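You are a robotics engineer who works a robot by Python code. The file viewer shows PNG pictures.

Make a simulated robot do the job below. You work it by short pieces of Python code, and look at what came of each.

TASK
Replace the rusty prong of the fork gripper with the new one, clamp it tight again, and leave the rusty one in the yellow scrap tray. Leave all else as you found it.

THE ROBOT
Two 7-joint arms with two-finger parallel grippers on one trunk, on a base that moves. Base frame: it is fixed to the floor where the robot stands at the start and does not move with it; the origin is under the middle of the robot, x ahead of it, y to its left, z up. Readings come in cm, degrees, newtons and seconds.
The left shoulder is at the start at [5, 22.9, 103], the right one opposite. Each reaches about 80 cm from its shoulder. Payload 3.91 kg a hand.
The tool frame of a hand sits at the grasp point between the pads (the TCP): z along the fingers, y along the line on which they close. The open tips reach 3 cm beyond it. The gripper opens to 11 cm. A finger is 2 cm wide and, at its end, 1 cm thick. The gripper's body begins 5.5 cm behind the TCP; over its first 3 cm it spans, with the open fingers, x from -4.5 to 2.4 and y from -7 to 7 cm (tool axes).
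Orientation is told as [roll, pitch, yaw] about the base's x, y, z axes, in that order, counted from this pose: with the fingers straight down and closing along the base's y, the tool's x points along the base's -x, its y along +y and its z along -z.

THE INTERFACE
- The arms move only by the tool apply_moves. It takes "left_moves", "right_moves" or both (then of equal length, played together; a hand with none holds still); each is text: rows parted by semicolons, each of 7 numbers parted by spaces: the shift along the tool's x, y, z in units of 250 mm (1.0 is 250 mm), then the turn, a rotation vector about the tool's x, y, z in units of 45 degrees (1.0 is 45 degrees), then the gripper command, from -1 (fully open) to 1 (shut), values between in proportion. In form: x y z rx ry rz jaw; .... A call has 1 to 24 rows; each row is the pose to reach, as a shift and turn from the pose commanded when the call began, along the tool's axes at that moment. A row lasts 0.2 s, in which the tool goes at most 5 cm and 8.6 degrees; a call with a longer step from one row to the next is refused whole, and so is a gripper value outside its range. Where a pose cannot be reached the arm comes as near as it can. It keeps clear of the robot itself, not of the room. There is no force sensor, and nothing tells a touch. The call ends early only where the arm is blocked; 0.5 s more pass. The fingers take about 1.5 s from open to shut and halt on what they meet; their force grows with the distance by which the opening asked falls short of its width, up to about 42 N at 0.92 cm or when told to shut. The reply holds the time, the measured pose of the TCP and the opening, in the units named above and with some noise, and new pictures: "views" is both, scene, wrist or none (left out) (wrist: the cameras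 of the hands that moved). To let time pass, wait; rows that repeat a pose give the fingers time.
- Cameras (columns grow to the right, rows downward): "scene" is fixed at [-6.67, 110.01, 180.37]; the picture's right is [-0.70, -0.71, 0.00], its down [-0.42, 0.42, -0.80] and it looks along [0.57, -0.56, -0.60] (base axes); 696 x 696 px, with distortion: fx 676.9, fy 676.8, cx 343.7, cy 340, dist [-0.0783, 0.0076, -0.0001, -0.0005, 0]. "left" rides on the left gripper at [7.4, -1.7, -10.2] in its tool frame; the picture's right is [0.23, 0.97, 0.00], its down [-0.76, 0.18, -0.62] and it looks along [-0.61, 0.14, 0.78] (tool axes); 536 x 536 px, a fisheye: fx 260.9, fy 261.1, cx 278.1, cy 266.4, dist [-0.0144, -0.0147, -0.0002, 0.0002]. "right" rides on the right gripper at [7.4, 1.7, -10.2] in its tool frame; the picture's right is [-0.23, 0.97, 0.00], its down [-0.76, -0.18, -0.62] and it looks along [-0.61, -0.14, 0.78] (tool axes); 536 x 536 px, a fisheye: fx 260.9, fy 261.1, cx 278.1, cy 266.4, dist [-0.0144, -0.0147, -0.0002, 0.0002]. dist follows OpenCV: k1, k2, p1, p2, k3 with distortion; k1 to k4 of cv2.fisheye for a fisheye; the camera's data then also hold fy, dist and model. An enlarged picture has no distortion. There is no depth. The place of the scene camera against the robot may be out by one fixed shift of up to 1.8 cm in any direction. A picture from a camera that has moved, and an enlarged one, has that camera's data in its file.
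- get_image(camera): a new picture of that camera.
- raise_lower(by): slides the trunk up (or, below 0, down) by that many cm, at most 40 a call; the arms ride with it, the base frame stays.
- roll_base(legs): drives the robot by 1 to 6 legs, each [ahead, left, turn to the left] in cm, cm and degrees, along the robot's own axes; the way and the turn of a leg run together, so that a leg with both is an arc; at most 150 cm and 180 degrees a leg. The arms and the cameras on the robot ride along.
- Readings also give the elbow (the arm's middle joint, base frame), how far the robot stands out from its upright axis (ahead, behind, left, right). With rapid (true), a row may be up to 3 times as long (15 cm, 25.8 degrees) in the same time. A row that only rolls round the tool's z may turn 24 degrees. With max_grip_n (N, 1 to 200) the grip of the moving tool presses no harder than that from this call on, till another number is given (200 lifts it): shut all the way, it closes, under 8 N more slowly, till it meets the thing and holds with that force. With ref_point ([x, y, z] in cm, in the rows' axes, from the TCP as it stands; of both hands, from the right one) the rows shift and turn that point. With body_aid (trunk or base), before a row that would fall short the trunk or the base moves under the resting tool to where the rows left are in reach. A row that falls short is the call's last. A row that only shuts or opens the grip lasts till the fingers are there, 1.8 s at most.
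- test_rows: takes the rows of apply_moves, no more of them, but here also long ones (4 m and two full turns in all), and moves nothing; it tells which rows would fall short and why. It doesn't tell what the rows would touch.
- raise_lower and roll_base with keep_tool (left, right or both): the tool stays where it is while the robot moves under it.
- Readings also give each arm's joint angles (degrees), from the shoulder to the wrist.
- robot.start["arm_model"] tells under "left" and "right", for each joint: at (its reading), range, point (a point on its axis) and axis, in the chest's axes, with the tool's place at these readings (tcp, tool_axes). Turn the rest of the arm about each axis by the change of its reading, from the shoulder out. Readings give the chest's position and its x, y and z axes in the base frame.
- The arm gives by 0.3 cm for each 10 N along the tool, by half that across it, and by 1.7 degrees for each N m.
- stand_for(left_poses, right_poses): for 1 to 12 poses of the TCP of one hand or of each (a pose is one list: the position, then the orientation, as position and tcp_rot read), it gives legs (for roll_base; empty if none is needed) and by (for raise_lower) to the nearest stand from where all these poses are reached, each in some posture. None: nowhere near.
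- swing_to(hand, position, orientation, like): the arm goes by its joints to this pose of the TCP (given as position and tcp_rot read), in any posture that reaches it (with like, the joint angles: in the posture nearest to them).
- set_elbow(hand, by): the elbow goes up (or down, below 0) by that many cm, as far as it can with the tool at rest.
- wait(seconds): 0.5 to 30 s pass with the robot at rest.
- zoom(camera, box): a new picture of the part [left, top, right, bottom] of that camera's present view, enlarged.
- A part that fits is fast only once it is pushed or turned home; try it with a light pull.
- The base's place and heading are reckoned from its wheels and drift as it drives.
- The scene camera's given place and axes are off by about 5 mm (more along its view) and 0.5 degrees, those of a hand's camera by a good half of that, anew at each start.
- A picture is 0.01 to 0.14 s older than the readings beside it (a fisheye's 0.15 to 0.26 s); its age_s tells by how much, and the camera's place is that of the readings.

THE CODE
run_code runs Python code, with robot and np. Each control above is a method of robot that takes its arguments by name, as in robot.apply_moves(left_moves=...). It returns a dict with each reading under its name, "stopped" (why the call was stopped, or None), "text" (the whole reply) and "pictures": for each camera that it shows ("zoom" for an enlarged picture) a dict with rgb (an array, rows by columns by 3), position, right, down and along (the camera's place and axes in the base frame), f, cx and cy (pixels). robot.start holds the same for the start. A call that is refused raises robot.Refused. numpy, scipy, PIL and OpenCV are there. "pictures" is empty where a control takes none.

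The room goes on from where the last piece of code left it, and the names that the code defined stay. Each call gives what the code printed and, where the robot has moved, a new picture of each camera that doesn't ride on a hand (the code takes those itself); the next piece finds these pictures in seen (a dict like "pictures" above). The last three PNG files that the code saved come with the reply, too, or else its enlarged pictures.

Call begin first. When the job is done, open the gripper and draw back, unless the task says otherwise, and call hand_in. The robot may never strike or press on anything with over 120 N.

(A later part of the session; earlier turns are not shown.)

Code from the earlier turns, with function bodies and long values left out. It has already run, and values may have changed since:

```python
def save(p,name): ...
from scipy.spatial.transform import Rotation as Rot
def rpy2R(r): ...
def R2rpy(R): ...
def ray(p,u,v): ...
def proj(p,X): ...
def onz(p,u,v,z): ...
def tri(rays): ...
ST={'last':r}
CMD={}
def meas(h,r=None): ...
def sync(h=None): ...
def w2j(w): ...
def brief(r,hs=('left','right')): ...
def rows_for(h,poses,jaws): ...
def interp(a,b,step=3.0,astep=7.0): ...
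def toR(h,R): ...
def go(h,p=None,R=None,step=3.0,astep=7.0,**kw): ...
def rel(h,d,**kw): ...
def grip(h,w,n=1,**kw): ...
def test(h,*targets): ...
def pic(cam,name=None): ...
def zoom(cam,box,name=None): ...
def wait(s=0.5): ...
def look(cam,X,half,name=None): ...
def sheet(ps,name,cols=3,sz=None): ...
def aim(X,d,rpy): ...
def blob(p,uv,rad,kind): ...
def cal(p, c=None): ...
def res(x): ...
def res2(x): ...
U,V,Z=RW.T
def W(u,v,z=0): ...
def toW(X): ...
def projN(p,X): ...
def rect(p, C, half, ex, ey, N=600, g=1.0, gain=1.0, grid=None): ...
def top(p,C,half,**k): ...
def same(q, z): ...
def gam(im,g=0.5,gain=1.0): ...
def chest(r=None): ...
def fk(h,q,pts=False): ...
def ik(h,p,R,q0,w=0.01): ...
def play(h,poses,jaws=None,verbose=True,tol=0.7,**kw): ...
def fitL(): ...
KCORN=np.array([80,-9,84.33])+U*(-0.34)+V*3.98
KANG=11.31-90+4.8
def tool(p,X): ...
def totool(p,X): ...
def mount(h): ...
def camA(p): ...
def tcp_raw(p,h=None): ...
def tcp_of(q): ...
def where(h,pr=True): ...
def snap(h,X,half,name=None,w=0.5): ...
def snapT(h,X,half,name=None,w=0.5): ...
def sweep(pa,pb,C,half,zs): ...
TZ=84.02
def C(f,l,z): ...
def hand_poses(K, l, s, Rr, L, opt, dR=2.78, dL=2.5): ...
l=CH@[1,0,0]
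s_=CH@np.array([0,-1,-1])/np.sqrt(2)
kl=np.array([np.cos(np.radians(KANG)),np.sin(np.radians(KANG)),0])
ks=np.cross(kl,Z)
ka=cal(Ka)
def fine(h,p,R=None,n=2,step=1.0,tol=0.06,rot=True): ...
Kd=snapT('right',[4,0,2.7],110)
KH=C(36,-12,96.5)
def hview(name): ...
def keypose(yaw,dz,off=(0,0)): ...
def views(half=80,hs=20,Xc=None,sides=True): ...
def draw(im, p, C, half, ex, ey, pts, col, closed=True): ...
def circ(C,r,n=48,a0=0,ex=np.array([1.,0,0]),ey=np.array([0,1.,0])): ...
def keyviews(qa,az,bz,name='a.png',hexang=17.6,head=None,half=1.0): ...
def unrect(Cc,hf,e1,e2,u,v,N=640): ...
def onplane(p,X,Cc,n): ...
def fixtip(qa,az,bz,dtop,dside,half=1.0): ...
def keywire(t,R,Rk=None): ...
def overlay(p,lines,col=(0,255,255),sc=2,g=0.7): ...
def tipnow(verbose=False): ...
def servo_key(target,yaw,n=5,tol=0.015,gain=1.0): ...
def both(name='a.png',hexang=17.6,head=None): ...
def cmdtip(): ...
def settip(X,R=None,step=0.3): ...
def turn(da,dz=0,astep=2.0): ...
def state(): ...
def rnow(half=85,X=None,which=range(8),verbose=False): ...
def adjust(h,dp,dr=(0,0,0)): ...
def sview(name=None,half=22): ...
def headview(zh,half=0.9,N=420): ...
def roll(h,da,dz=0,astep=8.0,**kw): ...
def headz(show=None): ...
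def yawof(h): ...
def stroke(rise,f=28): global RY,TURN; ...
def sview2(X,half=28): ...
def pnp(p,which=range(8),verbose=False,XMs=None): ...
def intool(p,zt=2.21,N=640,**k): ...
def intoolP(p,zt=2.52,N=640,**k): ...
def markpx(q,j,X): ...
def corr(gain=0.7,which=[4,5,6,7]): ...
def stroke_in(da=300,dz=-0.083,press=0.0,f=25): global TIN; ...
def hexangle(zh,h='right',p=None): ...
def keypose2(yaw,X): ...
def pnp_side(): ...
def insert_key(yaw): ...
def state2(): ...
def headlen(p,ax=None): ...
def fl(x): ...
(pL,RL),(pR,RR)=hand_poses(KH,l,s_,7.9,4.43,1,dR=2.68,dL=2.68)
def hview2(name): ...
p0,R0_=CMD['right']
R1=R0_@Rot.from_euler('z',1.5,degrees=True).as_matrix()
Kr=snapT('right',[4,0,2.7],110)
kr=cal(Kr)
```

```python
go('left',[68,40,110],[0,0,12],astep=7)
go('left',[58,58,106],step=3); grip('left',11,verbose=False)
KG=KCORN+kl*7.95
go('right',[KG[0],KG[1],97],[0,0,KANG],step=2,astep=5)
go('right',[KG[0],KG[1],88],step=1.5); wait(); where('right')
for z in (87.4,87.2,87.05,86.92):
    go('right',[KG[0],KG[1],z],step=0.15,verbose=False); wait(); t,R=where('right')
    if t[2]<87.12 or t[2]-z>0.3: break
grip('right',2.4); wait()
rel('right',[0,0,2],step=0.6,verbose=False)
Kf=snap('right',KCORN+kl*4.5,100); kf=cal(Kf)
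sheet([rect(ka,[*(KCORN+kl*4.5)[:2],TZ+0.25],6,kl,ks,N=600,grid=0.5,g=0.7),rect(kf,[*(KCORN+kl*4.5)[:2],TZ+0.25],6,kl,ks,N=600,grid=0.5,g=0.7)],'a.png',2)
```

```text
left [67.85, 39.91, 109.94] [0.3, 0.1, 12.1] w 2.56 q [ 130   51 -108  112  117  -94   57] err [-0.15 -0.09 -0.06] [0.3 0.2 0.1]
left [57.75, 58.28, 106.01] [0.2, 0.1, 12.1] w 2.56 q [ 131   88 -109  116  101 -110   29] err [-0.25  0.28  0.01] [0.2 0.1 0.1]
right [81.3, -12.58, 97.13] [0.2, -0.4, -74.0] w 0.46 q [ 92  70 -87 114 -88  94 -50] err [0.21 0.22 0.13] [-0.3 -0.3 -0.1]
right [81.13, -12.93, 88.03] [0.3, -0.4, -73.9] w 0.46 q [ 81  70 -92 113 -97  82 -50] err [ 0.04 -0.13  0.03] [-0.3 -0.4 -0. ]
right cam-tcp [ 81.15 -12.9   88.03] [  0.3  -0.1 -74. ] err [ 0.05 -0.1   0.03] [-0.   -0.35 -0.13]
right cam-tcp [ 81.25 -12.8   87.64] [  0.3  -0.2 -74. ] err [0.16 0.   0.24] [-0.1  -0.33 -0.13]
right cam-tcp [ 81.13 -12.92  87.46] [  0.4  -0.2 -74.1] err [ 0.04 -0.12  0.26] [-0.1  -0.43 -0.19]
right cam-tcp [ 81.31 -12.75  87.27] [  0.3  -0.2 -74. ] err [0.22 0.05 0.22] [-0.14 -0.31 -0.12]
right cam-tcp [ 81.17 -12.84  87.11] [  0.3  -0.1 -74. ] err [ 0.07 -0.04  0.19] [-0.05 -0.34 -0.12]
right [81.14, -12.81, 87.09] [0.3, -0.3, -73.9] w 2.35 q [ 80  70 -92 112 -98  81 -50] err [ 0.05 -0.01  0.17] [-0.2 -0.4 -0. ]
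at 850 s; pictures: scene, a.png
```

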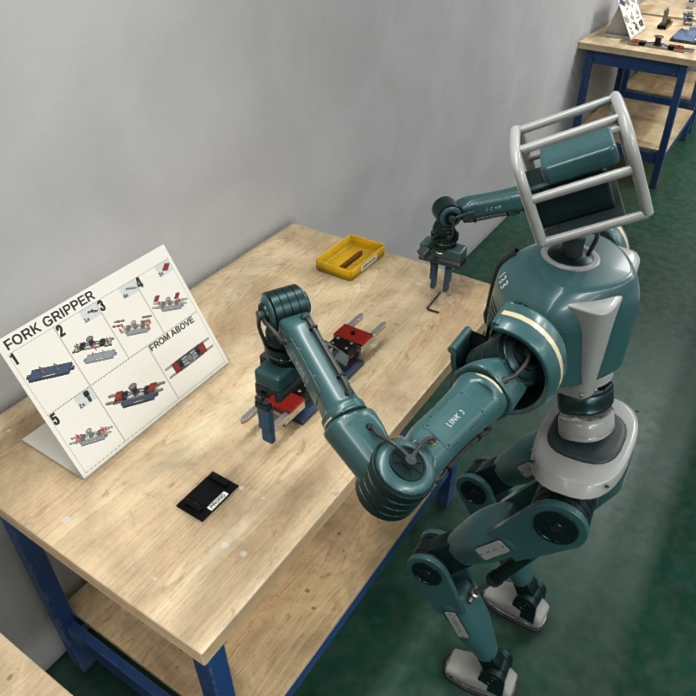

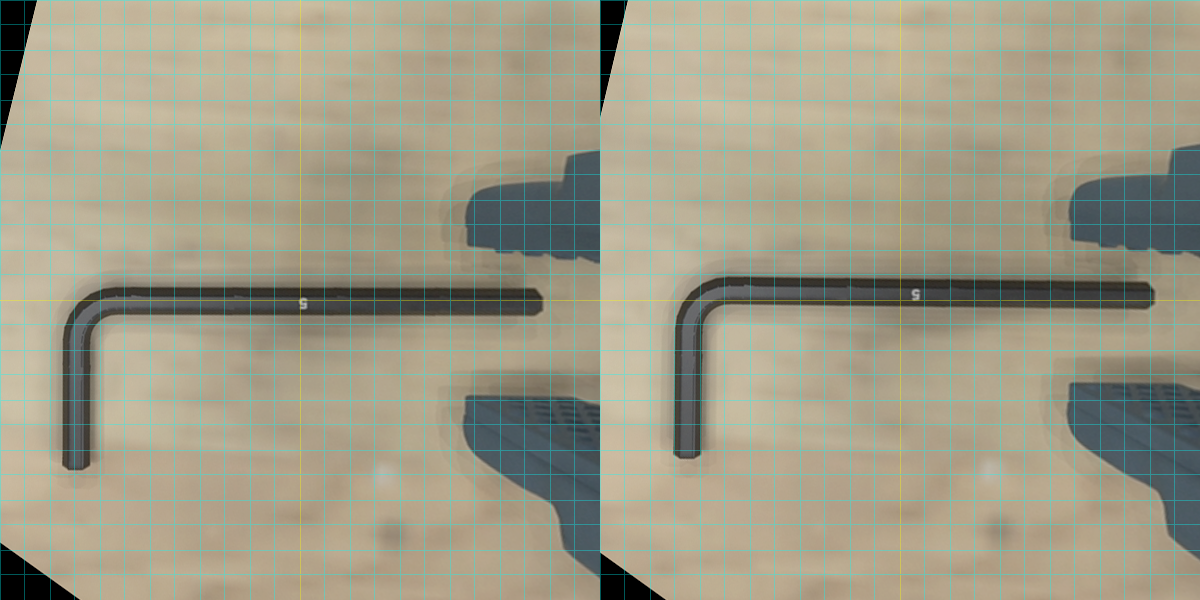

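```python
rel('right',[0,0,14],step=2.5); grip('right',11,verbose=False)
go('right',[70,-12,106],[0,0,-20],astep=8)
go('left',[54,62,102],step=2)
wait(2)
z1=zoom('scene',[320,300,400,380]); z2=zoom('scene',[230,290,400,460]); z3=zoom('scene',[305,205,465,365]); z4=zoom('scene',[0,240,300,540])
sheet([z1,z2,z3,z4],'a.png',2,sz=680)
```

```text
right [81.25, -12.86, 103.23] [0.3, -0.3, -73.9] w 2.35 q [ 95  69 -79 111 -83 104 -50] err [ 0.16 -0.06  0.31] [-0.2 -0.4 -0. ]
right [70.11, -12.07, 106.13] [0.1, -0.2, -19.9] w 10.97 q [ 97  77 -70 133 -70 108 -89] err [ 0.11 -0.07  0.13] [ 0.  -0.2  0.1]
left [53.78, 62.04, 101.96] [0.3, 0.1, 12.1] w 11.01 q [ 128  100 -109  117   93 -110   18] err [-0.22  0.04 -0.04] [0.3 0.2 0.1]
at 858 s; pictures: scene, a.png
```

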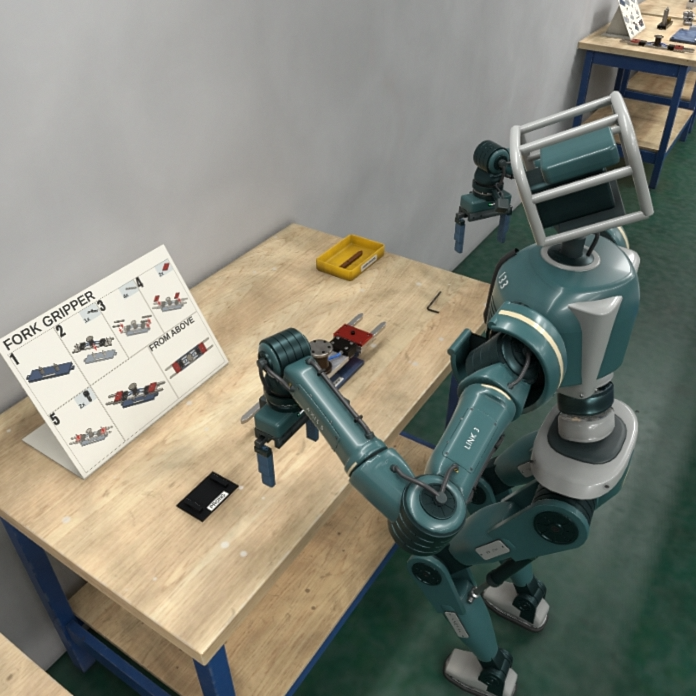

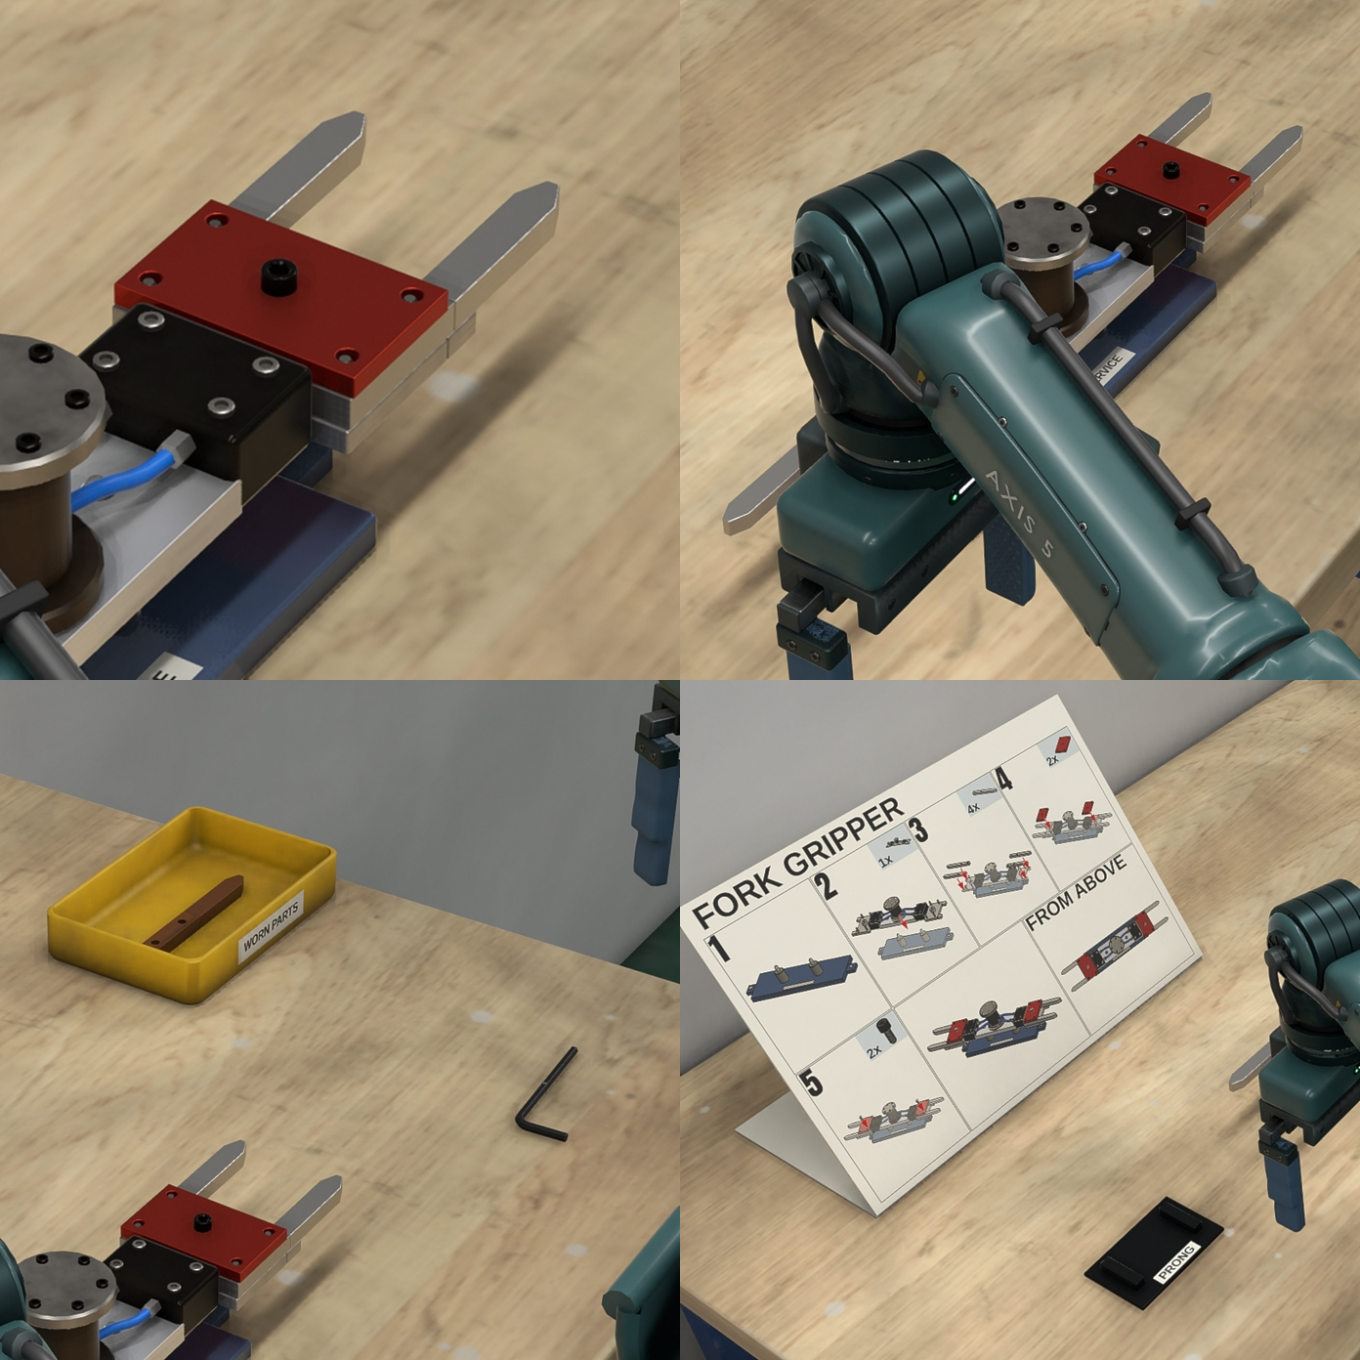

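```python
r=robot.roll_base(legs=[[-30,0,0]]); ST['last']=r; brief(r)
wait(2)
zoom('scene',[230,290,400,460],'a.png')
```

```text
left [24.82, 55.2, 101.92] [0.3, 0.1, 11.6] w 11.01 q [128.4, 99.7, -108.8, 117.3, 93.1, -109.9, 18.6]
right [40.43, -19.05, 106.17] [0.1, -0.1, -20.6] w 10.97 q [96.9, 77.1, -69.8, 132.5, -70.1, 108.3, -88.4]
at 863 s; pictures: scene, a.png
```

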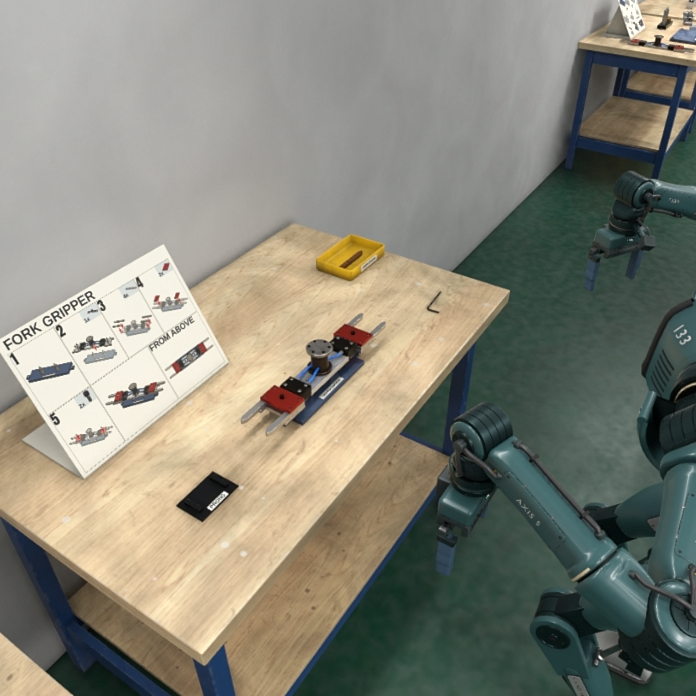

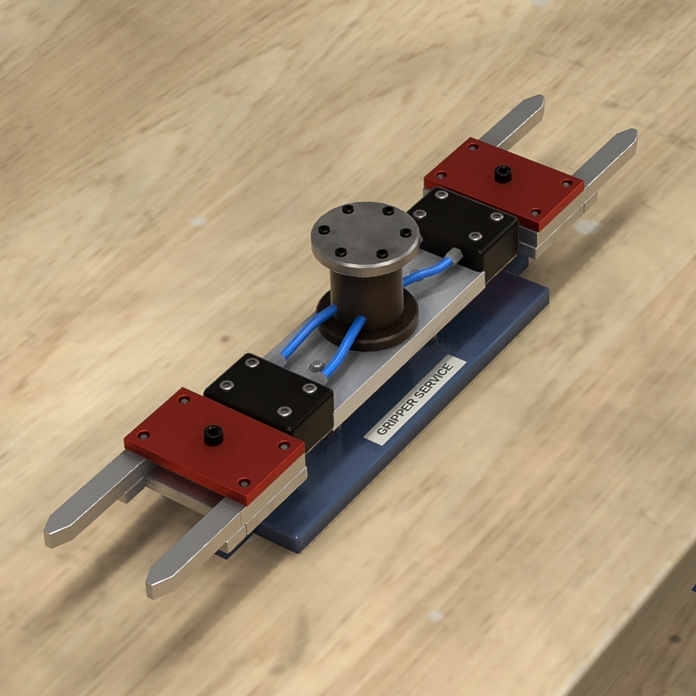

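Request:
hand_in()

```text
Handed in.
```

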